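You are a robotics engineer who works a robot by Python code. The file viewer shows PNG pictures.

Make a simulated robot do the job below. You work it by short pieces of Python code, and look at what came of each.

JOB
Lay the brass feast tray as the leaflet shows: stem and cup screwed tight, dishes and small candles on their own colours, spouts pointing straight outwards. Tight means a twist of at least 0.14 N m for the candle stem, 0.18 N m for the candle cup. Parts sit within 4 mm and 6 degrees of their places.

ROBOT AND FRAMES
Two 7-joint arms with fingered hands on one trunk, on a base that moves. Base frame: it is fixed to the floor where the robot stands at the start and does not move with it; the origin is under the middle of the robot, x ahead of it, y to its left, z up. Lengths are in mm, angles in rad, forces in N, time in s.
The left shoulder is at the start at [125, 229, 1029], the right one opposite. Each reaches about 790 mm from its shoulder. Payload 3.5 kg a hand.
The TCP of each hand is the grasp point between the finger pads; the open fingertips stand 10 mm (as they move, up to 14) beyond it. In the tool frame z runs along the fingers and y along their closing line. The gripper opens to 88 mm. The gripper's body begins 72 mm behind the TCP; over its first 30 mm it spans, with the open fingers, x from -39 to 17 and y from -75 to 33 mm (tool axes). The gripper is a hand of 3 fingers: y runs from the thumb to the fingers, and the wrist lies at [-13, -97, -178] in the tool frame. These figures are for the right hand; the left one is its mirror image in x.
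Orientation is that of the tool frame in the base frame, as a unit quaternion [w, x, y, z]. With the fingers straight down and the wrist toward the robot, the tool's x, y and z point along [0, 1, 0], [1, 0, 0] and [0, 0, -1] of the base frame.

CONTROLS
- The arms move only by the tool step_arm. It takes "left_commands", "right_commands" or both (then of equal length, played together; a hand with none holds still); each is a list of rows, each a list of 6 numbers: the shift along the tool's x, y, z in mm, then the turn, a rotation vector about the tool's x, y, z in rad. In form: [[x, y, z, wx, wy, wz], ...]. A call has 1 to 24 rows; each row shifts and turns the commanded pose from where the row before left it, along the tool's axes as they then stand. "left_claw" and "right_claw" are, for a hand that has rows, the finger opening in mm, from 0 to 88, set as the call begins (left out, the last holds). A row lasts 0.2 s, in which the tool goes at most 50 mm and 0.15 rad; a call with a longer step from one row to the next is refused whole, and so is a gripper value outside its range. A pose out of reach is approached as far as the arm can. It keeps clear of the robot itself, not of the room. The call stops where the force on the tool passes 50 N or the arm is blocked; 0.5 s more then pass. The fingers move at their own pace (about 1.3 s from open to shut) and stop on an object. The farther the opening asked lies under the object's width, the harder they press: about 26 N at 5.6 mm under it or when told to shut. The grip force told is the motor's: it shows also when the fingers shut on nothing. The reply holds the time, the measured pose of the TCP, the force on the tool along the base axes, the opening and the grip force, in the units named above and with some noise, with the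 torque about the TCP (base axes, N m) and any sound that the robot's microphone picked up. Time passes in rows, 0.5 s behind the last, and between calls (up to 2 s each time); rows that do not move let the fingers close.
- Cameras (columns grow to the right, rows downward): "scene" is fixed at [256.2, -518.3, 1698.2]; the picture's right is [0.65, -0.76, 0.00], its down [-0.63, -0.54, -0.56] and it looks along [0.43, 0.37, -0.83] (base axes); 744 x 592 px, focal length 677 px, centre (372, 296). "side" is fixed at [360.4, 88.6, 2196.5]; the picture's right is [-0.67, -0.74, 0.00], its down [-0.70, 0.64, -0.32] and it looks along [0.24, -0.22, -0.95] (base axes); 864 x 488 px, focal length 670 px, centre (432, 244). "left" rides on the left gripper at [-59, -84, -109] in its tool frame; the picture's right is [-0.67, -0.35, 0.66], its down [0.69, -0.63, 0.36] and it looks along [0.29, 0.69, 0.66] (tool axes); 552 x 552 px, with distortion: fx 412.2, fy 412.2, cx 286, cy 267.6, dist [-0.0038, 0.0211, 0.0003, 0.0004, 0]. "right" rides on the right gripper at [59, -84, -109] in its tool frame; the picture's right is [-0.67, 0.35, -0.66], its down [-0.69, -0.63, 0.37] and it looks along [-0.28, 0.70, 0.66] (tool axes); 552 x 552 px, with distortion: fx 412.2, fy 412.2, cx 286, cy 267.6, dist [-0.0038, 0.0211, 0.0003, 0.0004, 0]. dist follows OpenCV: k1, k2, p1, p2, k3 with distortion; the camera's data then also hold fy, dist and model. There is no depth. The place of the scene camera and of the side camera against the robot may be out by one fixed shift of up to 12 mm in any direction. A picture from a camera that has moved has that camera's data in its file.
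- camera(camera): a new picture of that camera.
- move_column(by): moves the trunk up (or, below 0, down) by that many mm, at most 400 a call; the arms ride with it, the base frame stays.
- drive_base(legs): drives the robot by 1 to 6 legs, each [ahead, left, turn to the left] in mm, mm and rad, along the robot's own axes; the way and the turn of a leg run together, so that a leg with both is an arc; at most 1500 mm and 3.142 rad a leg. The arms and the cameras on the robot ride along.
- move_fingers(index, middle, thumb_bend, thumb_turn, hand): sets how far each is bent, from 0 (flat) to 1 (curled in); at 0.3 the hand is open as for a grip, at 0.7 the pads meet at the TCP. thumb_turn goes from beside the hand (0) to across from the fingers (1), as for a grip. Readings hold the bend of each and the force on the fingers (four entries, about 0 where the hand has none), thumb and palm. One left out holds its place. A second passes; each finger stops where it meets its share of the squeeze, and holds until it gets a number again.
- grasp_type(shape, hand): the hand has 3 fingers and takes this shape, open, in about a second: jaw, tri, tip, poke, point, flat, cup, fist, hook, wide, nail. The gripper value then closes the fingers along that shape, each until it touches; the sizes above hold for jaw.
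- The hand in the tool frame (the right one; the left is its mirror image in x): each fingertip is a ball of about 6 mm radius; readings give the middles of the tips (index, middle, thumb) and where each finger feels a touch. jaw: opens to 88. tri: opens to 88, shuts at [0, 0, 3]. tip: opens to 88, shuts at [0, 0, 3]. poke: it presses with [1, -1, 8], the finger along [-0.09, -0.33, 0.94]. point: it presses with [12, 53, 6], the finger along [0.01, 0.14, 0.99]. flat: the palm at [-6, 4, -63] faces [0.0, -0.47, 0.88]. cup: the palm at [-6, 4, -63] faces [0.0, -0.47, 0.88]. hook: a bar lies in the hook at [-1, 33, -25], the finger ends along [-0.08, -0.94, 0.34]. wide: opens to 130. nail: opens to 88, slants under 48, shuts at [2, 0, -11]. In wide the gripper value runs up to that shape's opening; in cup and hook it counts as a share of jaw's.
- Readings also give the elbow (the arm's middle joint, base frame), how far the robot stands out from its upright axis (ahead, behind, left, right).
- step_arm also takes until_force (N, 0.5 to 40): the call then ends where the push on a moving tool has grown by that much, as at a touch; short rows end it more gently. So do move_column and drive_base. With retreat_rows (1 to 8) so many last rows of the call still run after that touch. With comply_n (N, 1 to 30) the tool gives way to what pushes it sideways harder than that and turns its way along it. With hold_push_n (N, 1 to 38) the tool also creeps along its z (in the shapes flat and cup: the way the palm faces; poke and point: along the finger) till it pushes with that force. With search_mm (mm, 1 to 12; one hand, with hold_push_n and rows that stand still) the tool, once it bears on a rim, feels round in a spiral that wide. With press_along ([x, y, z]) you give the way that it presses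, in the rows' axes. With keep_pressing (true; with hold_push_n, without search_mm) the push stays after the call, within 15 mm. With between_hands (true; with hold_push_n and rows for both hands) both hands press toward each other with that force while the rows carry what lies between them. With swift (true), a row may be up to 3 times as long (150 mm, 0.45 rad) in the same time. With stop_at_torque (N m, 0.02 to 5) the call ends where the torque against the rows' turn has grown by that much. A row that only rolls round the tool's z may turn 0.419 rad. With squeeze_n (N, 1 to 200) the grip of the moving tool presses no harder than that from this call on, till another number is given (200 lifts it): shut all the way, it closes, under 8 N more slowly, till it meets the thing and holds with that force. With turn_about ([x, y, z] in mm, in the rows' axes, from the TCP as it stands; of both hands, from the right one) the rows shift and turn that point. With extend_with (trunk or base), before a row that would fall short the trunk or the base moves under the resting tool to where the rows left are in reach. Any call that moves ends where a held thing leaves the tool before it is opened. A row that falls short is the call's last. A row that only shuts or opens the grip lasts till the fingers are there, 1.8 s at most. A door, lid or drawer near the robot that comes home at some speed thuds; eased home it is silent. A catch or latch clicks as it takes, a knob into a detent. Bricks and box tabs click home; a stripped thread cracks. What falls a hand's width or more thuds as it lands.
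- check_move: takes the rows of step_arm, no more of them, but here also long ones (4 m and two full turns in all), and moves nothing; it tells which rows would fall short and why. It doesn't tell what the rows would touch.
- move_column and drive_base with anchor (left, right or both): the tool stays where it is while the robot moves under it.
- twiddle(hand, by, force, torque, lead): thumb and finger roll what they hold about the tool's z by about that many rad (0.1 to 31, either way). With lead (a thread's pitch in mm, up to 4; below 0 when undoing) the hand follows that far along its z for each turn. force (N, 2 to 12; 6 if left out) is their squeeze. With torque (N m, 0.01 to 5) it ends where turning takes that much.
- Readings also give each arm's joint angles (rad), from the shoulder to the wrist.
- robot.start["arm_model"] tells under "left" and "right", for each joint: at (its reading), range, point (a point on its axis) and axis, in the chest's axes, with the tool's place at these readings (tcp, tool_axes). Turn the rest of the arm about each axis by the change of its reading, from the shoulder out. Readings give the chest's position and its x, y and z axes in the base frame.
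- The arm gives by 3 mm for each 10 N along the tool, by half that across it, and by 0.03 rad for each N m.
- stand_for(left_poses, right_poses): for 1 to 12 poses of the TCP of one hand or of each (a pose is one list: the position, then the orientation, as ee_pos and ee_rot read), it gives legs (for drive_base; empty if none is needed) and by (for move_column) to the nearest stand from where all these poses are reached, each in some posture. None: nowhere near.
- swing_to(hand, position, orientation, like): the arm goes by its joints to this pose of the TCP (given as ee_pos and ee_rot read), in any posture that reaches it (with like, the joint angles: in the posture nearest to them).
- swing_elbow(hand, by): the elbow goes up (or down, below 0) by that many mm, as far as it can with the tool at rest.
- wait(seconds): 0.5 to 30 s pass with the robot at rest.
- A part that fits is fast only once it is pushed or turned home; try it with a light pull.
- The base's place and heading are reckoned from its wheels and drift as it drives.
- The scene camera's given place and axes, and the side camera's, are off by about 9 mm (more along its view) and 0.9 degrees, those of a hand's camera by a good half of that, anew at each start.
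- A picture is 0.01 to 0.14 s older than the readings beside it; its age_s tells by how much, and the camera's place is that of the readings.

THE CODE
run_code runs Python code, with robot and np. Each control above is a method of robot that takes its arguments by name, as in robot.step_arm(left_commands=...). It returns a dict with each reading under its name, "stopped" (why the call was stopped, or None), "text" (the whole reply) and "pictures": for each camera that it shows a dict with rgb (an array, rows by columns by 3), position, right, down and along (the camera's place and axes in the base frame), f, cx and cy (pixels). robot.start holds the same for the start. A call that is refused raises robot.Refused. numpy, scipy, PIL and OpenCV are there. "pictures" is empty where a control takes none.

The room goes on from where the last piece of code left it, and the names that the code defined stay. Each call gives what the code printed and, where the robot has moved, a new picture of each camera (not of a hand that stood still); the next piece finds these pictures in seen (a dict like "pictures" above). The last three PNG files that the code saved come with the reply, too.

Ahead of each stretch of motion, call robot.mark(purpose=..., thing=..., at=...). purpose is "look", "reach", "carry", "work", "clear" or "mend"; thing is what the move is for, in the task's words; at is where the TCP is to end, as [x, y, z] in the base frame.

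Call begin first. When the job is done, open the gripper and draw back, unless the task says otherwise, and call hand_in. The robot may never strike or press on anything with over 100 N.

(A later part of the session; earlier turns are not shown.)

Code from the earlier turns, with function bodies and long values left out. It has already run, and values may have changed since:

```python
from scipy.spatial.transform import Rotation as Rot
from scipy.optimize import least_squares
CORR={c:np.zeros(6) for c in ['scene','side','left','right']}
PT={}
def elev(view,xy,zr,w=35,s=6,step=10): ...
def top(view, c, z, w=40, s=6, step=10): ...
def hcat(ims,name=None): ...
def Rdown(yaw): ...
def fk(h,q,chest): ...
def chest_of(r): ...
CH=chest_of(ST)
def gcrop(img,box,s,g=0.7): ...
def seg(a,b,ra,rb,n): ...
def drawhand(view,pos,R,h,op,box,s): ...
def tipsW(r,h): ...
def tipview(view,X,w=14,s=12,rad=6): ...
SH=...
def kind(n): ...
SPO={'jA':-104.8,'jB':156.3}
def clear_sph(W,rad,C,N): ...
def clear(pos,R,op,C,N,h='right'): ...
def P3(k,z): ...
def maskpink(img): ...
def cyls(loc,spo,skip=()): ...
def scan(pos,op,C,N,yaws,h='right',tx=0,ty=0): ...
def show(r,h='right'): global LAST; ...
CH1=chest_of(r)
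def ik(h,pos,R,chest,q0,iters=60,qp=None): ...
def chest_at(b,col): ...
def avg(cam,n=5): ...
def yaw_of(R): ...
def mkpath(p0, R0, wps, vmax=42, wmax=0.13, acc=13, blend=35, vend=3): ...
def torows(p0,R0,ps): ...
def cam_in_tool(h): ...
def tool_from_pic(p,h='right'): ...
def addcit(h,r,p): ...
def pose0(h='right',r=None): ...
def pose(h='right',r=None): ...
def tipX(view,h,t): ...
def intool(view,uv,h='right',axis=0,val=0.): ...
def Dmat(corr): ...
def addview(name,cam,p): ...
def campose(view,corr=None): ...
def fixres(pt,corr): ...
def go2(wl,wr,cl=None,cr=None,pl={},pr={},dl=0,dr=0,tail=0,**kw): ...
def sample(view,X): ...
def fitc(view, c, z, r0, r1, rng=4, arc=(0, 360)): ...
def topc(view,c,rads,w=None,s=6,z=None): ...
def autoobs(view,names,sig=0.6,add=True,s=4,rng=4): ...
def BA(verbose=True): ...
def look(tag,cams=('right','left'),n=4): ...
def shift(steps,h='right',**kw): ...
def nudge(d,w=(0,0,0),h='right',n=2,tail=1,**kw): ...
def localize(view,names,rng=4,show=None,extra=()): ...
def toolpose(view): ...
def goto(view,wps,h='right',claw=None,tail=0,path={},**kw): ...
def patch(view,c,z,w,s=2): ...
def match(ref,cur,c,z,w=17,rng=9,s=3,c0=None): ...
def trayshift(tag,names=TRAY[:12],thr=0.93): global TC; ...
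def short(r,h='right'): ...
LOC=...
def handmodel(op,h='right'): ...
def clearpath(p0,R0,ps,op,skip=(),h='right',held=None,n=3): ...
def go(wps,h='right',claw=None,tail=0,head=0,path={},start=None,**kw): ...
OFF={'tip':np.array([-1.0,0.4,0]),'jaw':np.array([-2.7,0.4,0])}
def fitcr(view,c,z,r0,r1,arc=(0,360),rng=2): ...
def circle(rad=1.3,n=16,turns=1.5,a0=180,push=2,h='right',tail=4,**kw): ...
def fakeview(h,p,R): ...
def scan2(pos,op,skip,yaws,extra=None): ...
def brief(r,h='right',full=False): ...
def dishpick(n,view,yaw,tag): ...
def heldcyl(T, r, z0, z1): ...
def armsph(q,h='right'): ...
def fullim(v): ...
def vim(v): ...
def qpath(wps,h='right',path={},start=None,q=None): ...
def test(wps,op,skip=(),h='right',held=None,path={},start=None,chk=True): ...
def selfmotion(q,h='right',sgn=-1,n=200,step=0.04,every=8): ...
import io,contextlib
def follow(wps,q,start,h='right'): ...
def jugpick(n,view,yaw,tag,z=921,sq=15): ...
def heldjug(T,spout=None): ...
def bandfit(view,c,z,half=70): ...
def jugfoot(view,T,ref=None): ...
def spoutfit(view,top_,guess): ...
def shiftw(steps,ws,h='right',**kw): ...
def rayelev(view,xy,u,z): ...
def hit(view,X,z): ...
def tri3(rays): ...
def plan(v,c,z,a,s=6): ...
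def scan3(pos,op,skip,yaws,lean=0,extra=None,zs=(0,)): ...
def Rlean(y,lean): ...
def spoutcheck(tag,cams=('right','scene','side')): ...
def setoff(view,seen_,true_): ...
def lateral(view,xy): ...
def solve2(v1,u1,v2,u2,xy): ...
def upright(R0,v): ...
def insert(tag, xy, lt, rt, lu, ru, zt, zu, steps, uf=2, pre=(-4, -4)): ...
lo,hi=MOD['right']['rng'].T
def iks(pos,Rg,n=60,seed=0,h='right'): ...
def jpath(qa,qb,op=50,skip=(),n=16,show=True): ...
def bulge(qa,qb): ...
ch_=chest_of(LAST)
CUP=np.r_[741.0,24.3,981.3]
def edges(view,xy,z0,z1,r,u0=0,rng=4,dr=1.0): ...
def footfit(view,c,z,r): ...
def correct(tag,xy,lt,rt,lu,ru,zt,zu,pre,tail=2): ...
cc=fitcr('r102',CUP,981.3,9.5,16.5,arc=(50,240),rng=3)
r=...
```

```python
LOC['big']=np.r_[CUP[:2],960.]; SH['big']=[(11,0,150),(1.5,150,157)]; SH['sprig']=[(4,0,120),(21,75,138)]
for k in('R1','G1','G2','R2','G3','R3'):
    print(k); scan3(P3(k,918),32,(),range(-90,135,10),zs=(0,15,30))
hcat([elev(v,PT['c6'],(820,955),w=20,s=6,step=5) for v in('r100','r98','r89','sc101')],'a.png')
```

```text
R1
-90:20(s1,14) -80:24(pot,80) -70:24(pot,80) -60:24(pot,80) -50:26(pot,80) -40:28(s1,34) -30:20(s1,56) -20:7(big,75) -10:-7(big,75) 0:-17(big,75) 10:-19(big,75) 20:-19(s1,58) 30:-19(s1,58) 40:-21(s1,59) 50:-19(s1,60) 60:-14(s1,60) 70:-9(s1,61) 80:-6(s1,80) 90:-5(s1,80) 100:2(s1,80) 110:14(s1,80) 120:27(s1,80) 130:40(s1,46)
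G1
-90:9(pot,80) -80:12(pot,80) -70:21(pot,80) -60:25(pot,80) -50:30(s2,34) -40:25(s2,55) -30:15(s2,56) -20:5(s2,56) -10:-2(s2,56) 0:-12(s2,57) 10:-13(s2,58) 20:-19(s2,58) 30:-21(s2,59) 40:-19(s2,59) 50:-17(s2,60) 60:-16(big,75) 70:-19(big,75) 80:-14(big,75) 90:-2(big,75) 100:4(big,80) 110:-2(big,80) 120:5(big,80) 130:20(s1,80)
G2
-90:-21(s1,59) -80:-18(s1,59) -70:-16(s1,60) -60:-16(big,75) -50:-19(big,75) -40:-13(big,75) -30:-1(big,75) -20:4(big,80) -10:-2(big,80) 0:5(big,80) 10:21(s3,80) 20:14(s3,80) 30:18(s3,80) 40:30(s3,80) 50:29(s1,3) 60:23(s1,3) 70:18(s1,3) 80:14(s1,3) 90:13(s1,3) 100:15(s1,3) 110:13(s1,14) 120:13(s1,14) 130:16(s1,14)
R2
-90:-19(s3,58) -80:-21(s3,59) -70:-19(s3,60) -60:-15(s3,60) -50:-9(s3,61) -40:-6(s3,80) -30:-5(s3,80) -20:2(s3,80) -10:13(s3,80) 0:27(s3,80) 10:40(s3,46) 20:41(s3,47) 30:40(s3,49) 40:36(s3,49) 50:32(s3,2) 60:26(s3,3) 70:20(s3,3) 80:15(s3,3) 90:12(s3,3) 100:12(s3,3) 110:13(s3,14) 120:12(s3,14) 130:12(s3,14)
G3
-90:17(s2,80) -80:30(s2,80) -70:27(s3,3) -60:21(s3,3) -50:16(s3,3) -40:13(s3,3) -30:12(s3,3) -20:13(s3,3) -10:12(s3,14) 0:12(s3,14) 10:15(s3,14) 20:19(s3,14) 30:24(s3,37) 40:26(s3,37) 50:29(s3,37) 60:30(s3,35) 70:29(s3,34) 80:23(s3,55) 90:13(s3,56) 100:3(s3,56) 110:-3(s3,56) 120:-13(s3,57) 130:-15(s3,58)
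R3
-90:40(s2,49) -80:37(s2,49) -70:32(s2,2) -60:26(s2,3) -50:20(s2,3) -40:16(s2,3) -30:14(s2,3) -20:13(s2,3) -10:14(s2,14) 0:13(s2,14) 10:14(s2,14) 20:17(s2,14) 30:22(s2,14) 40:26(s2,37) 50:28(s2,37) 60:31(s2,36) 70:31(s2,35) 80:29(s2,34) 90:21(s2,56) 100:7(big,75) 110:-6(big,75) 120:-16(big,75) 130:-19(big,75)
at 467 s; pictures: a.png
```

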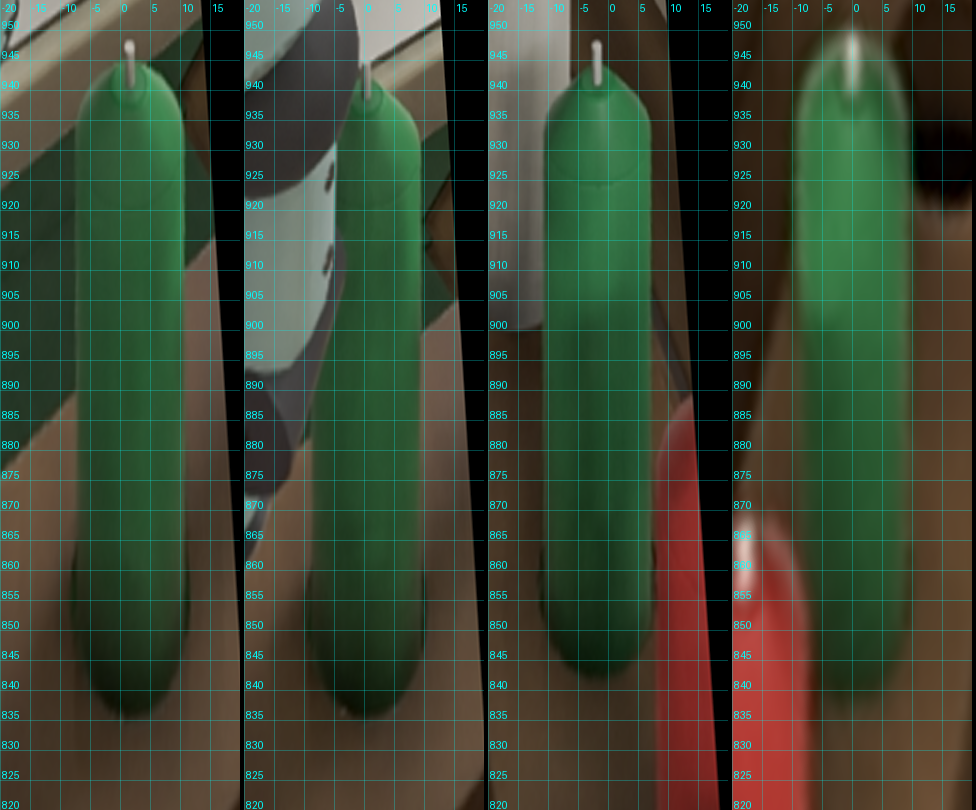

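```python
def postures(pos,Rg,n=40,fam=None,skip=()):
    C,N=cyls(LOC,SPO,skip); o=[]
    for q in iks(pos,Rg,n):
        if fam and np.sign(q[5])!=fam: continue
        S=armsph(q,'right'); c=clear_sph(S[:,:3],S[:,3],C,N); o.append((round(c[0]),c[1],q.round(2).tolist(),fk('right',q,ch_)[2][3].round().tolist()))
    return sorted(o,key=lambda t:t[3][2])
for k,ys in(('R1',(-70,-55,-40,120,130)),('G1',(-70,-55,-40))):
    for y in ys:
        o=postures(P3(k,918),Rdown(y),50); print(k,y,len(o))
        for t in o[::max(1,len(o)//6)]: print('    ',t)
```

```text
R1 -70 34
     (-11, 's2', [0.95, 0.03, 0.09, 0.89, 0.13, -2.12, 2.2], [569.0, 50.0, 1074.0])
     (-3, 's2', [1.01, -0.17, 0.56, 0.89, -0.45, -1.89, 1.93], [556.0, 96.0, 1083.0])
     (4, 's2', [1.06, -0.23, 0.74, 0.9, 1.38, 1.79, -2.41], [553.0, 112.0, 1091.0])
     (-22, 'big', [1.02, 0.33, -0.59, 0.9, 0.95, -2.25, 2.6], [599.0, -12.0, 1104.0])
     (-36, 'big', [1.11, 0.43, -0.88, 0.9, 2.83, 2.18, -1.97], [612.0, -26.0, 1130.0])
     (-23, 'big', [1.31, 0.53, -1.41, 0.91, -2.82, 1.94, -1.65], [630.0, -31.0, 1182.0])
     (59, 's2', [1.72, -0.19, 2.5, 0.9, 0.16, 1.03, -1.88], [583.0, 153.0, 1228.0])
R1 -55 33
     (-16, 's2', [0.84, 0.06, 0.02, 1.09, 0.16, -2.02, 1.9], [552.0, 32.0, 1048.0])
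     (-13, 's2', [0.89, -0.18, 0.46, 1.09, -0.36, -1.79, 1.59], [536.0, 89.0, 1056.0])
     (-6, 's2', [0.96, -0.27, 0.68, 1.1, 1.55, 1.65, -2.67], [532.0, 114.0, 1068.0])
     (-2, 's2', [1.0, -0.31, 0.79, 1.1, -0.71, -1.59, 1.42], [530.0, 126.0, 1075.0])
     (-33, 'big', [0.97, 0.46, -0.72, 1.1, 0.99, -2.11, 2.39], [596.0, -51.0, 1101.0])
     (-29, 'big', [1.28, 0.63, -1.42, 1.11, -2.83, 1.81, -1.71], [628.0, -64.0, 1186.0])
     (44, 's2', [1.72, -0.32, 2.34, 1.1, -2.14, -0.79, 1.3], [562.0, 178.0, 1221.0])
R1 -40 33
     (-19, 's2', [0.76, -0.01, 0.14, 1.23, 0.03, -1.83, 1.47], [532.0, 37.0, 1029.0])
     (-15, 's2', [0.75, 0.1, -0.02, 1.23, 0.21, -1.9, 1.61], [540.0, 11.0, 1031.0])
     (-12, 's2', [0.87, -0.28, 0.61, 1.24, -0.47, -1.56, 1.13], [517.0, 108.0, 1049.0])
     (-26, 'big', [0.81, 0.36, -0.41, 1.24, 2.49, 1.98, -2.52], [566.0, -48.0, 1057.0])
     (-42, 'big', [0.92, 0.55, -0.75, 1.24, 2.83, 1.93, -2.26], [589.0, -81.0, 1098.0])
     (-39, 'big', [1.25, 0.72, -1.41, 1.25, -2.83, 1.64, -1.8], [623.0, -93.0, 1188.0])
     (31, 's2', [1.81, -0.27, 2.54, 1.24, 0.75, 0.48, -2.57], [565.0, 179.0, 1246.0])
R1 120 0
R1 130 0
code15:17: RuntimeWarning: divide by zero encountered in scalar divide
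  dq*=min(1,0.3/np.abs(dq).max()); q=np.clip(q+dq,lo,hi)
G1 -70 34
     (40, 's2', [0.76, -0.18, -0.15, 1.23, 1.37, 2.65, -2.67], [507.0, 91.0, 1030.0])
     (50, 's2', [0.75, -0.26, -0.03, 1.23, 0.18, -2.52, 2.5], [495.0, 109.0, 1031.0])
     (55, 's2', [0.75, -0.32, 0.05, 1.23, 0.02, -2.43, 2.39], [487.0, 121.0, 1034.0])
     (58, 's2', [0.76, -0.35, 0.1, 1.23, -0.06, -2.38, 2.34], [484.0, 128.0, 1035.0])
     (26, 's2', [1.14, 0.37, -1.13, 1.25, 2.75, 2.62, -1.87], [611.0, -4.0, 1128.0])
     (31, 'big', [1.36, 0.43, -1.5, 1.25, 1.88, -2.24, -2.96], [630.0, 1.0, 1187.0])
     (35, 'big', [1.39, 0.43, -1.55, 1.25, 1.89, -2.19, -2.97], [632.0, 4.0, 1196.0])
G1 -55 31
     (45, 's2', [0.66, -0.21, -0.13, 1.38, 1.52, 2.36, -2.73], [482.0, 91.0, 1012.0])
     (48, 's2', [0.65, -0.26, -0.08, 1.38, 0.04, -2.3, 2.09], [476.0, 100.0, 1013.0])
     (53, 's2', [0.65, -0.31, -0.0, 1.38, -0.09, -2.23, 2.0], [468.0, 113.0, 1016.0])
     (56, 's2', [0.65, -0.36, 0.05, 1.38, -0.18, -2.17, 1.94], [463.0, 122.0, 1018.0])
     (9, 's2', [0.83, 0.21, -0.67, 1.39, 1.2, -2.75, 2.96], [556.0, 3.0, 1047.0])
     (32, 'big', [1.39, 0.51, -1.57, 1.4, -2.82, 2.06, -1.44], [634.0, -17.0, 1201.0])
     (62, 's2', [1.98, 0.17, -2.54, 1.39, -1.56, 1.1, -0.95], [602.0, 112.0, 1328.0])
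G1 -40 29
     (38, 's2', [0.58, -0.15, -0.2, 1.51, 0.16, -2.21, 1.86], [473.0, 69.0, 997.0])
     (44, 's2', [0.57, -0.23, -0.12, 1.51, 1.69, 2.13, -2.86], [463.0, 86.0, 998.0])
     (46, 's2', [0.56, -0.29, -0.06, 1.5, -0.09, -2.07, 1.67], [454.0, 99.0, 1001.0])
     (47, 's2', [0.56, -0.34, 0.01, 1.5, -0.19, -2.0, 1.59], [447.0, 113.0, 1004.0])
     (47, 's2', [0.56, -0.36, 0.03, 1.5, -0.23, -1.98, 1.56], [445.0, 117.0, 1006.0])
     (23, 's2', [1.05, 0.51, -1.13, 1.53, 2.83, 2.29, -2.01], [604.0, -52.0, 1117.0])
     (33, 'big', [1.4, 0.58, -1.62, 1.54, -2.82, 1.89, -1.49], [635.0, -37.0, 1210.0])
     (47, 's2', [2.0, 0.21, -2.53, 1.52, -1.77, 0.96, -0.9], [604.0, 102.0, 1341.0])
at 467 s; pictures: none, as the robot has not moved
```

```python
def trace(pos,Rg,skip=(),n=30,minc=20,marg=0.05):
    C,N=cyls(LOC,SPO,skip); allq=[]; out=[]
    for q0_ in iks(pos,Rg,n):
        if allq and np.min(np.abs(np.array(allq)-q0_).max(1))<0.12: continue
        br=[]
        for sg in(1,-1):
            with contextlib.redirect_stdout(io.StringIO()): o=np.array(selfmotion(q0_,sgn=sg,n=220,step=0.05,every=10000))
            bad=((o<lo)|(o>hi)).any(1); k=np.argmax(bad) if bad.any() else len(o); br=(list(o[:k][::-1])+[q0_]) if sg==1 else br+list(o[:k])
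        allq+=br; seg_=[]
        for q in br+[None]:
            good=False
            if q is not None:
                S=armsph(q,'right'); c=clear_sph(S[:,:3],S[:,3],C,N); good=c[0]>minc and (q>lo+marg).all() and (q<hi-marg).all()
            if good: seg_.append((c[0],q))
            elif seg_: out.append(seg_); seg_=[]
    for s in out:
        b=max(s,key=lambda t:t[0]); f=lambda t:'%d %s %s'%(t[0],t[1].round(2).tolist(),fk('right',t[1],ch_)[2][3].round().astype(int).tolist())
        print('   n',len(s),'| from',f(s[0]),'| to',f(s[-1]),'| best',round(b[0]))
    return out
import time; t0=time.time()
for k,ys in(('R1',(-65,-50,-35)),('G1',(-60,-45))):
    for y in ys: print(k,y); trace(P3(k,918),Rdown(y),n=20)
print(time.time()-t0); print(CH,CH1)
```

```text
R1 -65
   n 18 | from 54 [1.74, -0.22, 2.51, 0.97, -2.44, -0.92, 1.69] [578, 160, 1233] | to 46 [1.56, -0.35, 2.01, 0.98, -1.84, -1.1, 1.53] [559, 171, 1186] | best 54
   n 12 | from 20 [1.61, 0.5, -2.13, 0.98, 1.95, -1.46, 2.62] [639, -1, 1254] | to 40 [1.74, 0.38, -2.5, 0.97, 2.22, -1.23, 2.51] [634, 36, 1276] | best 41
   n 14 | from 41 [1.74, 0.37, -2.51, 0.97, -1.58, 1.22, -1.31] [634, 38, 1277] | to 21 [1.61, 0.5, -2.14, 0.98, -2.02, 1.46, -1.36] [639, -1, 1254] | best 41
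   n 16 | from 54 [1.73, -0.22, 2.49, 0.97, 0.24, 0.93, -1.95] [578, 161, 1231] | to 46 [1.57, -0.35, 2.02, 0.98, 0.69, 1.09, -2.2] [560, 171, 1187] | best 54
R1 -50
   n 6 | from 20 [1.72, 0.51, -2.34, 1.15, 1.85, -1.15, 2.46] [638, -1, 1286] | to 27 [1.78, 0.44, -2.5, 1.15, 1.97, -1.03, 2.41] [635, 21, 1296] | best 27
   n 7 | from 27 [1.79, 0.44, -2.51, 1.15, -1.72, 1.02, -1.28] [635, 22, 1297] | to 20 [1.73, 0.51, -2.34, 1.15, -1.91, 1.15, -1.31] [638, 0, 1287] | best 28
   n 9 | from 39 [1.78, -0.27, 2.5, 1.15, -2.3, -0.64, 1.21] [567, 176, 1239] | to 39 [1.71, -0.35, 2.29, 1.15, -2.01, -0.73, 1.1] [556, 183, 1216] | best 41
R1 -35
   n 6 | from 25 [1.81, -0.29, 2.5, 1.28, -1.92, -0.45, 0.53] [562, 182, 1243] | to 25 [1.76, -0.35, 2.37, 1.28, -1.74, -0.53, 0.49] [554, 188, 1228] | best 26
   n 6 | from 26 [1.81, -0.29, 2.51, 1.28, 0.98, 0.44, -2.82] [563, 181, 1245] | to 28 [1.76, -0.35, 2.38, 1.28, 1.13, 0.53, -2.92] [555, 187, 1228] | best 29
G1 -60
   n 31 | from 55 [0.68, -0.34, 0.05, 1.33, -0.12, -2.25, 2.09] [471, 122, 1023] | to 20 [0.76, 0.04, -0.44, 1.33, 0.9, -2.76, 2.83] [530, 40, 1028] | best 56
   n 41 | from 66 [1.95, 0.17, -2.51, 1.34, -1.54, 1.17, -0.96] [604, 110, 1322] | to 33 [1.4, 0.48, -1.58, 1.36, -2.79, 2.09, -1.41] [634, -9, 1201] | best 68
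   n 17 | from 55 [0.68, -0.34, 0.05, 1.33, 1.4, 2.25, -2.67] [471, 122, 1023] | to 21 [0.75, 0.02, -0.42, 1.33, 1.61, 2.74, -2.72] [526, 44, 1026] | best 56
G1 -45
   n 30 | from 51 [0.59, -0.35, 0.02, 1.46, -0.19, -2.06, 1.71] [452, 115, 1008] | to 20 [0.7, 0.1, -0.49, 1.47, 0.74, -2.52, 2.43] [523, 15, 1017] | best 52
   n 6 | from 21 [1.05, 0.47, -1.1, 1.49, 1.41, -2.37, 2.9] [603, -43, 1113] | to 20 [1.16, 0.52, -1.26, 1.49, 1.48, -2.25, 2.93] [617, -44, 1144] | best 25
   n 37 | from 20 [1.27, 0.55, -1.43, 1.49, 1.54, -2.11, 2.94] [627, -40, 1174] | to 61 [1.98, 0.22, -2.51, 1.48, 1.96, -1.03, 2.77] [606, 100, 1335] | best 61
   n 39 | from 51 [1.98, 0.21, -2.51, 1.48, -1.73, 1.03, -0.92] [605, 101, 1336] | to 33 [1.41, 0.55, -1.62, 1.49, -2.81, 1.94, -1.46] [636, -29, 1210] | best 54
   n 19 | from 51 [0.59, -0.34, 0.01, 1.46, 1.57, 2.06, -2.82] [453, 114, 1008] | to 20 [0.7, 0.1, -0.49, 1.47, 1.89, 2.52, -2.7] [523, 16, 1017] | best 52
   n 3 | from 20 [1.04, 0.46, -1.08, 1.49, 2.74, 2.39, -2.05] [601, -43, 1109] | to 22 [1.06, 0.48, -1.12, 1.49, 2.8, 2.36, -2.0] [605, -44, 1117] | best 23
35.446717739105225
(array([  70.7,   -1.5, 1008.2]), array([[ 0.9, -0. ,  0.3],
       [ 0. ,  1. , -0. ],
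       [-0.3,  0. ,  0.9]])) (array([ -12.6,   -0.6, 1244.4]), array([[ 1. , -0. ,  0.1],
       [ 0. ,  1. , -0. ],
       [-0.1,  0. ,  1. ]]))
at 467 s; pictures: none, as the robot has not moved
```

```python
for c_,sk in(('c5',('c5',)),('c6',('c5','c6')),('c4',('c4','c5','c6')),('c3',('c3','c4','c5','c6')),('c1',('c1','c3','c4','c5','c6'))):
    print(c_); scan3(P3(c_,922),34,sk,list(range(-120,-35,10))+list(range(10,90,10)),zs=(0,15))
p,R=pose(); Rg=Rdown(-85); tg=np.r_[PT['c5'][:2],0]-Rg@OFF['jaw']
wps=[(p+[0,0,72],Rdown(25),14),(np.r_[p[:2]+[0,-60],1146],Rdown(18),25),(np.r_[690,-330,1060],Rdown(-60),60),(tg+[3,12,992],Rg,15),(tg+[0,0,972],Rg)]
test(wps,40,skip=('big',),path=dict(acc=10)); qpath(wps,path=dict(vmax=55,acc=25))
```

```text
c5
-120:22(c4,21) -110:26(c4,21) -100:25(c6,10) -90:21(c6,10) -80:17(c6,10) -70:12(c6,8) -60:7(c6,7) -50:1(c6,6) -40:-3(c6,6) 10:-3(c6,17) 20:0(c6,17) 30:6(c6,17) 40:12(c6,18) 50:17(c6,19) 60:21(c6,21) 70:26(c6,21) 80:26(c4,10)
c6
-120:44(srack,31) -110:44(srack,31) -100:44(srack,31) -90:44(srack,31) -80:44(srack,31) -70:45(srack,31) -60:46(srack,31) -50:47(c4,25) -40:42(c4,25) 10:40(c4,25) 20:44(c4,25) 30:44(srack,10) 40:43(srack,10) 50:43(srack,10) 60:43(srack,10) 70:43(srack,10) 80:43(srack,21)
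c4
-120:22(c3,21) -110:26(c3,21) -100:30(c3,21) -90:30(c3,31) -80:26(c3,28) -70:20(c3,28) -60:15(c3,28) -50:10(c3,27) -40:5(c3,27) 10:1(c3,27) 20:6(c3,27) 30:11(c3,28) 40:16(c3,28) 50:21(c3,29) 60:26(c3,31) 70:29(c3,10) 80:25(c3,10)
c3
-120:22(c2,21) -110:26(c2,21) -100:30(c2,21) -90:31(c2,31) -80:26(c2,28) -70:21(c2,28) -60:16(c2,27) -50:11(c2,27) -40:5(c2,27) 10:1(c2,27) 20:6(c2,27) 30:11(c2,28) 40:17(c2,28) 50:22(c2,28) 60:26(c2,31) 70:30(c2,10) 80:26(c2,10)
c1
-120:26(c2,31) -110:29(c2,10) -100:25(c2,10) -90:21(c2,10) -80:17(c2,10) -70:12(c2,8) -60:7(c2,7) -50:1(c2,6) -40:-3(c2,6) 10:-3(c2,17) 20:0(c2,17) 30:6(c2,17) 40:12(c2,18) 50:17(c2,19) 60:22(c2,21) 70:26(c2,21) 80:30(c2,21)
23 rows; hand 27.6 ('c5', 'sph21', 'row', 22) | arm (160.6, 'c4', 22) True q [0.77, 1.93, -1.49, 1.58, 1.45, -1.03, 2.17] elbow [ 395. -309. 1328.]
every row is in reach
0 [ 742.   28. 1089.] 25 [1.17, 1.52, -1.07, 2.18, 1.52, -1.15, 1.15] True [ 506. -269. 1290.]
1 [ 742.   28. 1127.] 25 [1.25, 1.54, -1.04, 2.16, 1.66, -1.24, 1.13] True [ 504. -267. 1306.]
2 [ 742.  -11. 1146.] 21 [1.26, 1.65, -1.03, 2.15, 1.74, -1.24, 1.09] True [ 476. -281. 1321.]
3 [ 739.  -50. 1141.] 13 [1.21, 1.76, -1.04, 2.17, 1.71, -1.2, 1.14] True [ 448. -291. 1330.]
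4 [ 734.  -77. 1133.] 6 [1.18, 1.82, -1.05, 2.19, 1.66, -1.18, 1.24] True [ 431. -296. 1336.]
5 [ 729. -104. 1125.] -1 [1.15, 1.88, -1.08, 2.21, 1.61, -1.18, 1.34] True [ 415. -299. 1342.]
6 [ 725. -131. 1118.] -8 [1.12, 1.93, -1.1, 2.21, 1.56, -1.18, 1.44] True [ 402. -301. 1347.]
7 [ 720. -158. 1110.] -15 [1.09, 1.97, -1.13, 2.21, 1.53, -1.18, 1.53] True [ 391. -302. 1352.]
8 [ 715. -185. 1102.] -22 [1.06, 2.01, -1.15, 2.19, 1.49, -1.18, 1.63] True [ 382. -302. 1355.]
9 [ 711. -212. 1094.] -29 [1.03, 2.03, -1.18, 2.17, 1.47, -1.2, 1.72] True [ 376. -302. 1358.]
10 [ 706. -239. 1086.] -36 [1.01, 2.04, -1.2, 2.14, 1.46, -1.21, 1.8] True [ 372. -302. 1360.]
11 [ 701. -266. 1078.] -43 [0.98, 2.05, -1.23, 2.1, 1.45, -1.23, 1.88] True [ 371. -302. 1360.]
12 [ 696. -294. 1071.] -50 [0.96, 2.05, -1.25, 2.04, 1.45, -1.24, 1.96] True [ 371. -302. 1360.]
13 [ 690. -322. 1061.] -58 [0.94, 2.05, -1.28, 1.98, 1.46, -1.25, 2.02] True [ 372. -302. 1358.]
14 [ 679. -353. 1047.] -65 [0.91, 2.04, -1.32, 1.92, 1.45, -1.24, 2.08] True [ 373. -303. 1356.]
15 [ 665. -388. 1028.] -72 [0.87, 2.03, -1.37, 1.84, 1.45, -1.19, 2.13] True [ 375. -304. 1353.]
16 [ 649. -423. 1009.] -79 [0.83, 2.0, -1.42, 1.74, 1.46, -1.15, 2.17] True [ 381. -306. 1346.]
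17 [ 638. -451.  992.] -84 [0.8, 1.97, -1.46, 1.64, 1.47, -1.1, 2.19] True [ 387. -307. 1338.]
18 [ 634. -463.  974.] -85 [0.77, 1.93, -1.49, 1.58, 1.45, -1.04, 2.18] True [ 394. -308. 1329.]
19 [ 633. -465.  972.] -85 [0.77, 1.93, -1.49, 1.58, 1.45, -1.03, 2.17] True [ 395. -309. 1328.]
at 467 s; pictures: scene, side
```

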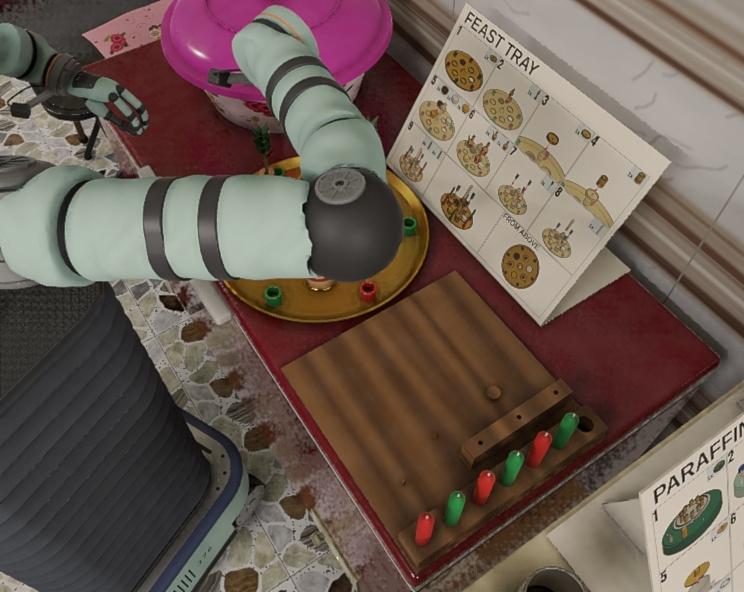

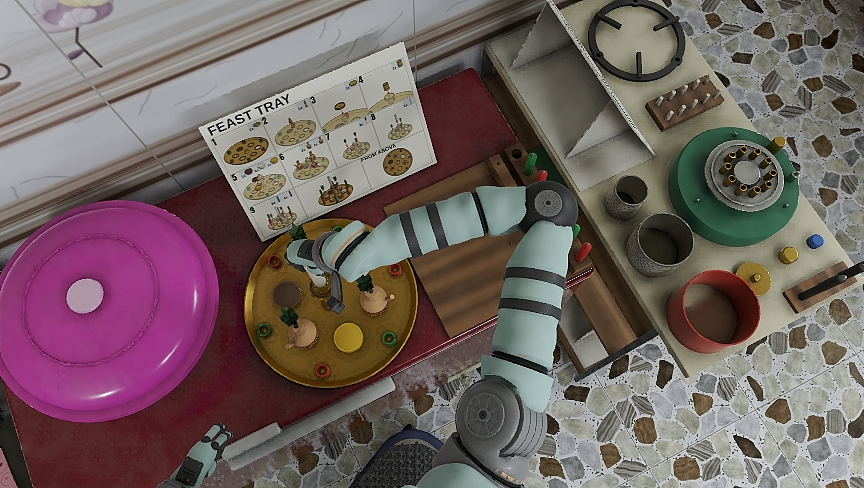

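```python
robot.mark(purpose='clear',thing='big candle',at=[float(p[0]),float(p[1]),1146.])
r=robot.step_arm(right_commands=[[0]*6],right_claw=46); brief(r)
robot.mark(purpose='reach',thing='red small candle',at=[float(tg[0]),float(tg[1]),922.])
r=go(wps,tail=1,path=dict(acc=10))
look('104',['right','left','scene','side']); localize('l104',['G1','R3'],rng=6)
print(fitcr('r104',PT['c5'],932,7.5,10.5,rng=4))
hcat([elev('l104',CUP,(940,1125),w=25,s=4),elev('sc104',CUP,(940,1125),w=25,s=4),top('r104',PT['c5'],940,14,14,5),top('r104',PT['c5'],932,14,14,5),elev('r104',PT['c5'],(820,955),w=20,s=5,step=10)],'a.png')
```

```text
right t 468.3 pos [ 741.8   27.5 1072.7] yaw 24.9 tilt [0.1 0.8] F [0.01, 0.14, 0.72] open 45.2 ff [0.0, 0.0, 0.0, 0.0] q [1.13, 1.51, -1.08, 2.19, 1.46, -1.13, 1.18] elbow [ 508. -269. 1288.] stopped: None
right t 473.4 pos [ 633.2 -462.1  968.1] yaw -84.8 tilt [0.1 0.3] F [-1.3, -0.8, -1.1] open 45.4 ff [0.1, 0.0, 0.0, 0.0] q [0.67, 1.94, -1.4, 1.6, 1.44, -1.02, 2.19] elbow [ 393. -312. 1328.] stopped: None
loc l104 [ 1.2 -0.9 -0.5] [0.01, 0.0, -0.0] res px [1.  0.7]
(array([ 630.7, -462.1,  932. ]), np.float64(8.249999999999998), np.float64(9.249999999999995))
at 473 s; pictures: scene, right, side, a.png
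```

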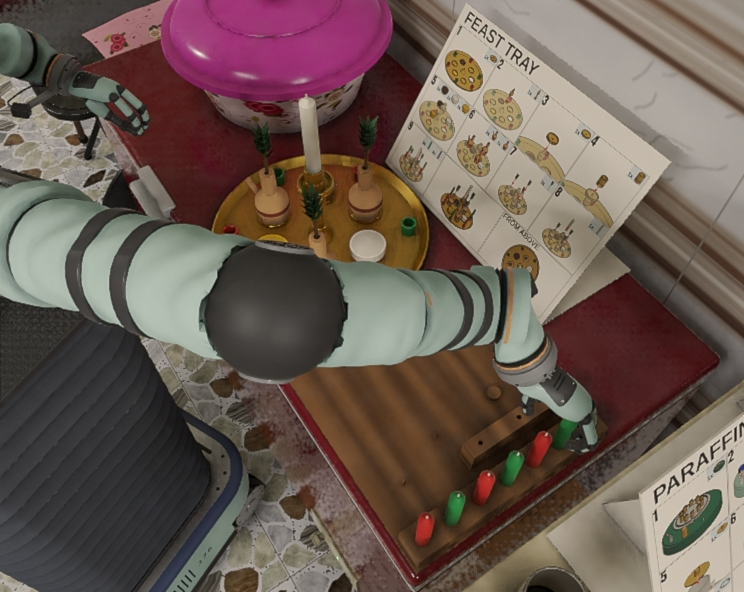

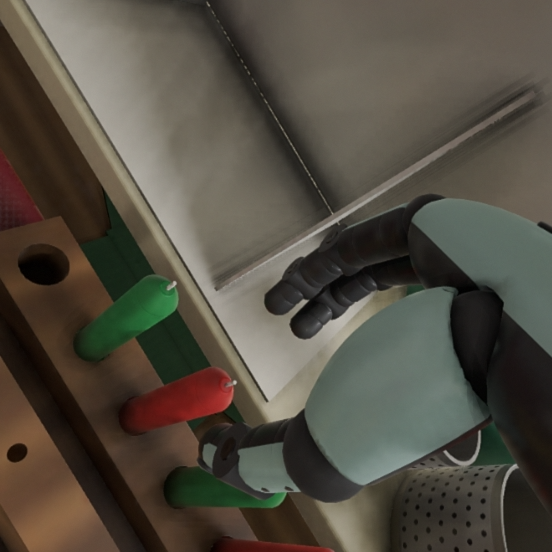

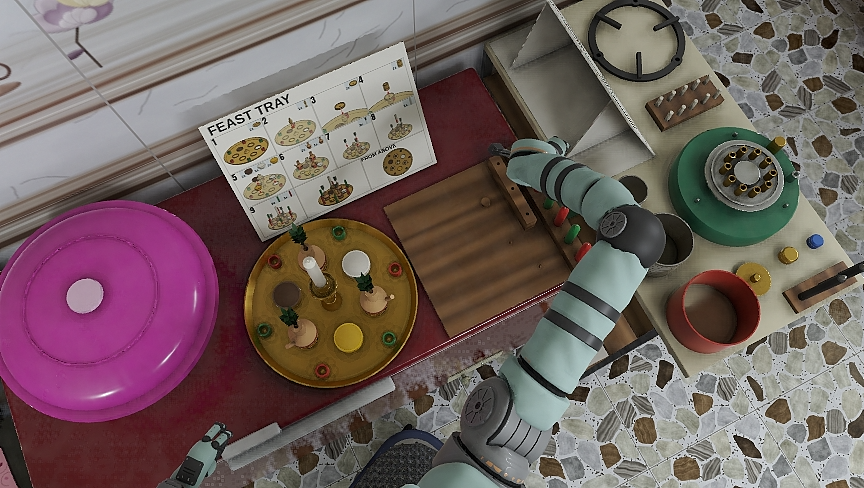

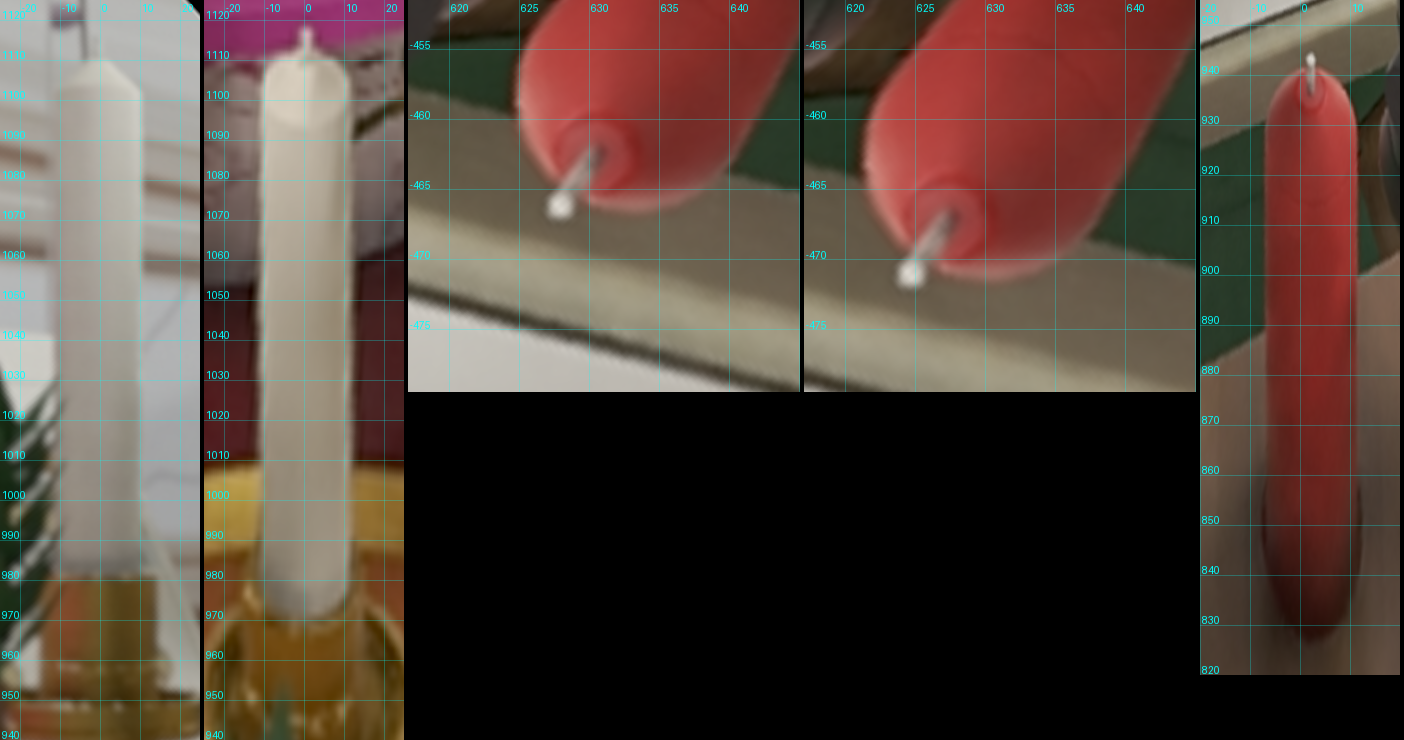

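```python
CO=np.array([-2.3,-0.6,0])
def canddown(n,view,seen_,yaw,tag):
    setoff(view,seen_,PT[n]); p,R=toolpose(view); Rg=Rdown(yaw); tg=np.r_[PT[n][:2],0]-Rg@CO
    wps=[(tg+[0,0,955],Rg,6),(tg+[0,0,923],None)]
    ch,ca=test(wps,36,skip=(n,),start=(p,R),path=dict(vmax=13,acc=7,vend=2)); assert ch>7
    r=go(wps,start=(p,R),claw=36,path=dict(vmax=13,acc=7,vend=2))
    look(tag,['right']); v='r'+tag; p,R=toolpose(v); c=fitcr(v,PT[n],940,1.5,4,rng=4)[0]; c2=fitcr(v,PT[n],932,7.5,10.5,rng=4)[0]; print('top',c,c2,'in tool',R.T@(c-p),R.T@(c2-p))
    hcat([vim(v),topc(v,c,[2.8],w=12,s=14),topc(v,c2,[9],w=12,s=14),elev(v,PT[n],(820,955),w=20,s=4,step=10)],'a.png'); return p,R,c,c2
p,R,c,c2=canddown('c5','r104',[630.6,-462.3],-85,'105')
```

```text
6 rows; hand 19.7 ('c6', 'sph10', 'row', 5) | arm (115.2, 'c4', 5) True q [0.62, 1.82, -1.44, 1.52, 1.35, -0.97, 2.26] elbow [ 412. -314. 1299.]
every row is in reach
right t 475.6 pos [ 633.9 -464.2  922.9] yaw -84.8 tilt [0.1 0.2] F [0.4, -0.9, 0.2] open 35.3 ff [0.0, 0.1, 0.0, 0.0] q [0.62, 1.83, -1.43, 1.52, 1.36, -0.96, 2.25] elbow [ 411. -311. 1300.] stopped: None
top [ 630.9 -467.4  940. ] [ 631.3 -461.3  932. ] in tool [ -3.2   2.9 -17.1] [-2.3 -3.1 -9.1]
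at 476 s; pictures: scene, right, side, a.png
```

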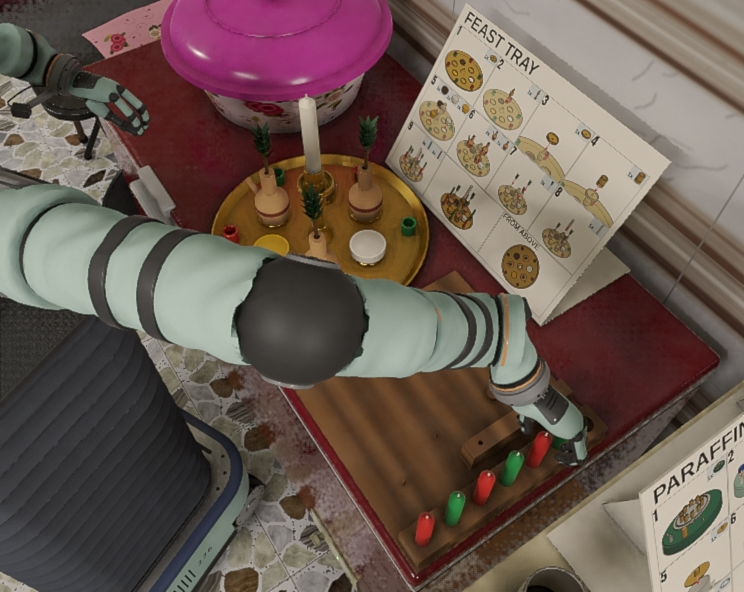

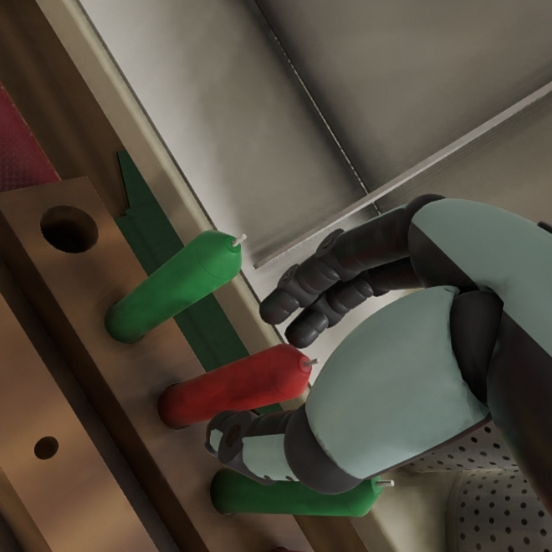

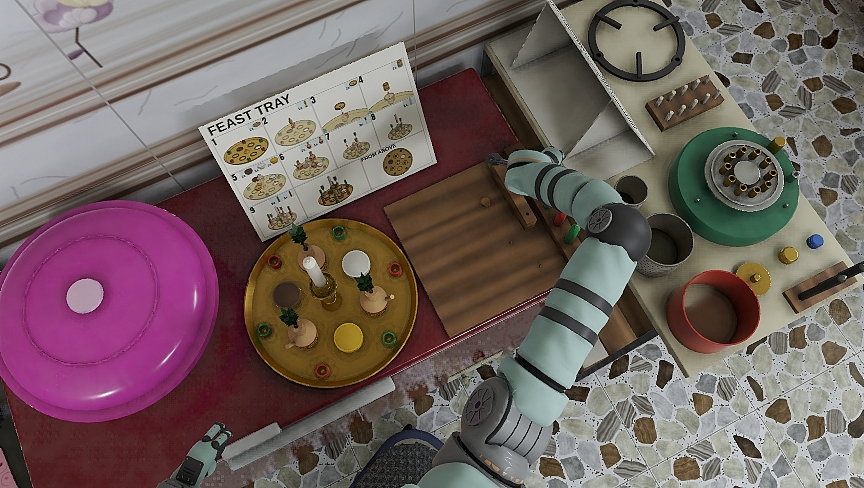

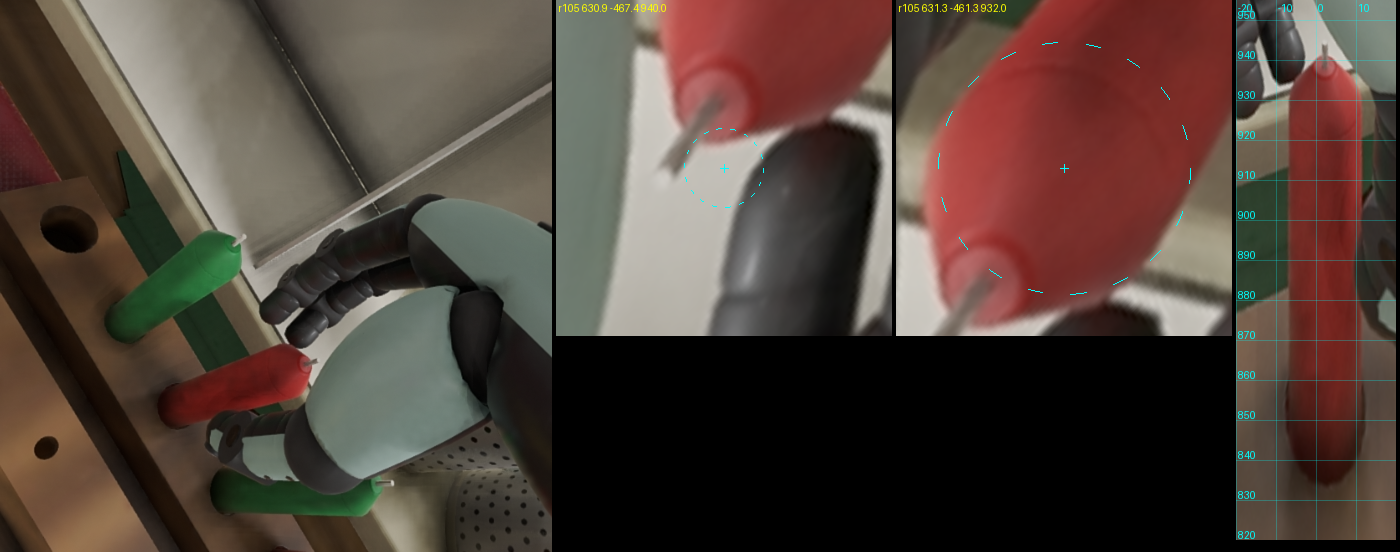

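```python
import inspect
print(pose())
print({k:np.round(v,1) for k,v in PT.items()})
```

```text
(array([ 633.9, -464.2,  922.9]), array([[ 1. ,  0.1,  0. ],
       [ 0.1, -1. ,  0. ],
       [ 0. , -0. , -1. ]]))
{'G1': array([780.2, 166.1, 847.2]), 'G2': array([844.1, -80.8, 847.2]), 'G3': array([599.3, -12.4, 847.3]), 'R1': array([883.2,  61. , 847.3]), 'R2': array([ 701.5, -117.5,  847.2]), 'R3': array([638.1, 129.9, 847.1]), 'bc1': array([ 827.3, -192.2,  829.9]), 'bc2': array([ 518.5, -108.2,  829.9]), 'big': array([ 719.2, -489.3,  981.8]), 'c1': array([ 460.9, -419.3,  945.4]), 'c2': array([ 503.1, -430.8,  945.3]), 'c3': array([ 546. , -442.2,  945.4]), 'c4': array([ 588.1, -453.6,  945.4]), 'c5': array([ 631.1, -465.4,  945.4]), 'c6': array([ 673.1, -476.8,  945.4]), 'cup': array([ 713.2, -372.2,  864.5]), 'dB': array([ 729.1, -218.5,  856.5]), 'dW': array([ 639. , -278.1,  856.5]), 'dY': array([ 716. , -300.7,  856.4]), 'jA': array([676.3, -39.8, 931.3]), 'jB': array([718.9, 111.1, 931.3]), 'jP': array([828.3,   0.8, 931.3]), 'knot': array([ 586.2, -344.5,  828.8]), 'lBL': array([940.6,  53.5, 826.9]), 'lBR': array([ 832.8, -353.7,  824.3]), 'lTL': array([1087.1,   14.3, 1088. ]), 'lTR': array([ 978. , -392.3, 1087.2]), 'pan': array([ 687.6, -366.4,  841.7]), 'rB': array([805.5,  87.2, 829.9]), 'rP': array([828. ,  -0.2, 830. ]), 'rW': array([763.2, -63.3, 829.9]), 'rWY': array([676.3, -39.2, 830. ]), 'rY': array([654.3,  48.1, 829.9]), 'rYB': array([718.1, 111.4, 829.9]), 's1': array([ 600.8, -402.5,  871.8]), 's2': array([ 663.1, -419.3,  871.6]), 's3': array([ 725.9, -436.6,  871.6]), 'spA': array([ 629. , -220.3,  904.1]), 'spB': array([ 497.4, -243. ,  904.9]), 'stem': array([ 501.9, -351.9,  946.5]), 'stud': array([740.3,  24.2, 852.5])}
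at 476 s; pictures: none, as the robot has not moved
```

```python
look('106',['right','scene','left'])
v='r106'
CORR['v_r106']=CORR.get('v_r105',np.zeros(6)).copy()
hcat([vim(v),top(v,PT['c5'],940,14,14,5),elev(v,PT['c5'],(820,955),w=20,s=4,step=10)],'a.png')
print(toolpose(v))
```

```text
(array([ 633.9, -464.2,  922.9]), array([[ 1. ,  0.1,  0. ],
       [ 0.1, -1. ,  0. ],
       [ 0. , -0. , -1. ]]))
at 476 s; pictures: a.png
```

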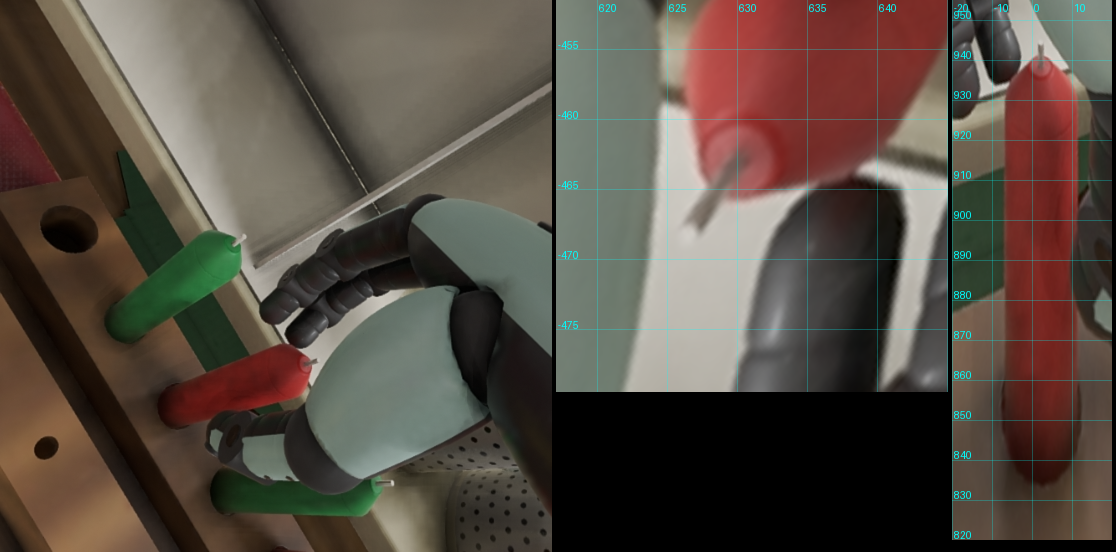

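```python
robot.mark(purpose='reach',thing='red small candle',at=[633,-463,923])
r=robot.step_arm(right_commands=[[-0.5,-0.55,0.3,0,0,0],[-0.5,-0.55,0.3,0,0,0]]+[[0]*6]*5,right_claw=0,squeeze_n=10); brief(r)
print(r['right_fingertips'])
```

```text
right t 477.9 pos [ 632.9 -463.2  923.9] yaw -84.8 tilt [0.1 0.2] F [0.0, 0.07, 0.1] open 8.8 ff [3.0, 4.5, 6.7, 0.1] q [0.62, 1.83, -1.42, 1.53, 1.35, -0.96, 2.26] elbow [ 412. -314. 1304.] stopped: None
   > right_touch: [[2.6, 6.4, 3.0], [-7.3, 9.1, 3.4], [-0.8, -8.2, 2.9]]
[[4.9, 8.2, 3.0], [-9.8, 11.8, 3.8], [1.0, -11.3, 3.1]]
at 478 s; pictures: scene, right, side
```

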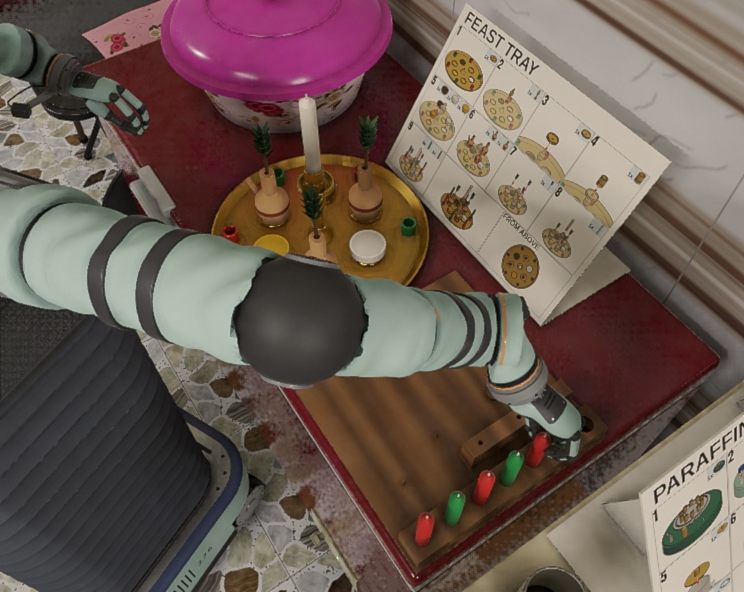

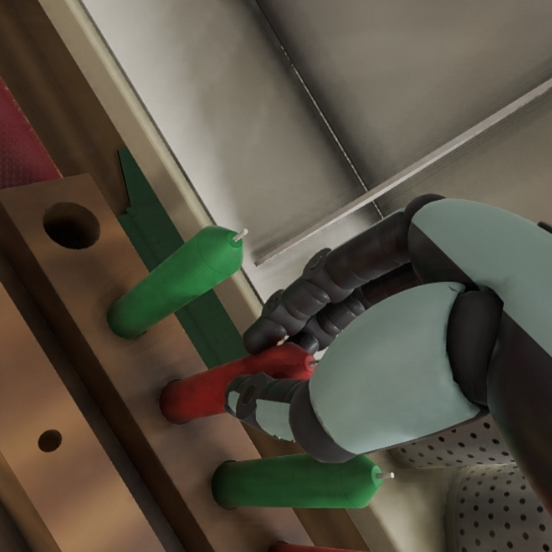

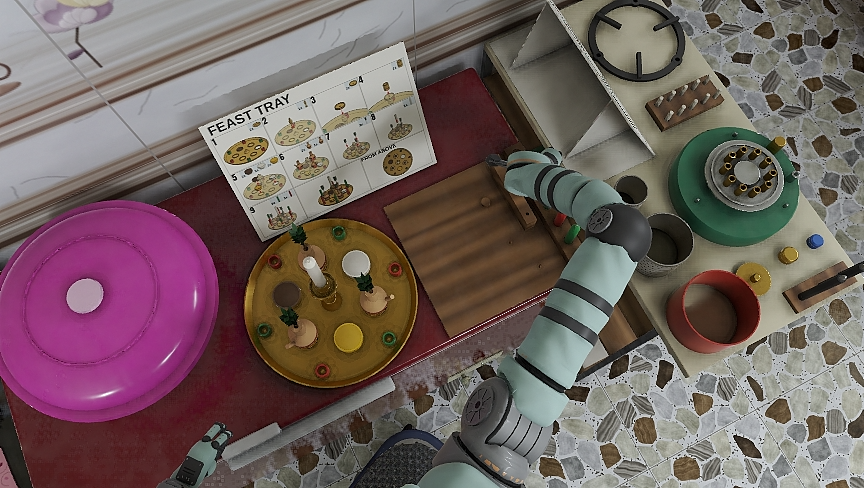

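```python
robot.mark(purpose='carry',thing='red small candle',at=[883,61,950])
r=shift([[0,0,3]]+[[0,0,6]]*6,until_force=5)
print(r['right_fingertips'])
look('107',['right']); v='r107'; p,R=toolpose(v)
c=p+R@np.array([-3.5,0.3,0])
hcat([vim(v),elev(v,c,(850,990),w=20,s=4,step=10)],'a.png')
print(p,c,edges(v,c,880,900,9),edges(v,c,920,935,9))
```

```text
right t 480.1 pos [ 633.7 -463.7  963.7] yaw -84.9 tilt [0.2 0.2] F [0.4, 0.4, 0.0] open 8.7 ff [3.1, 4.5, 6.6, 0.0] q [0.65, 1.92, -1.39, 1.59, 1.43, -1.02, 2.2] elbow [ 396. -310. 1329.] stopped: None
   > right_touch: [[2.3, 6.2, 3.1], [-9.0, 9.5, 4.4], [-0.9, -7.6, 3.1]]
[[4.9, 8.2, 3.0], [-9.8, 11.8, 3.8], [1.0, -11.3, 3.1]]
[ 633.7 -463.7  963.7] [ 630.2 -464.3  963.7] (np.float64(-0.7), np.float64(8.4), np.float64(10.6), np.float64(15.1)) (np.float64(0.1), np.float64(9.2), np.float64(26.6), np.float64(32.8))
at 480 s; pictures: scene, right, side, a.png
```

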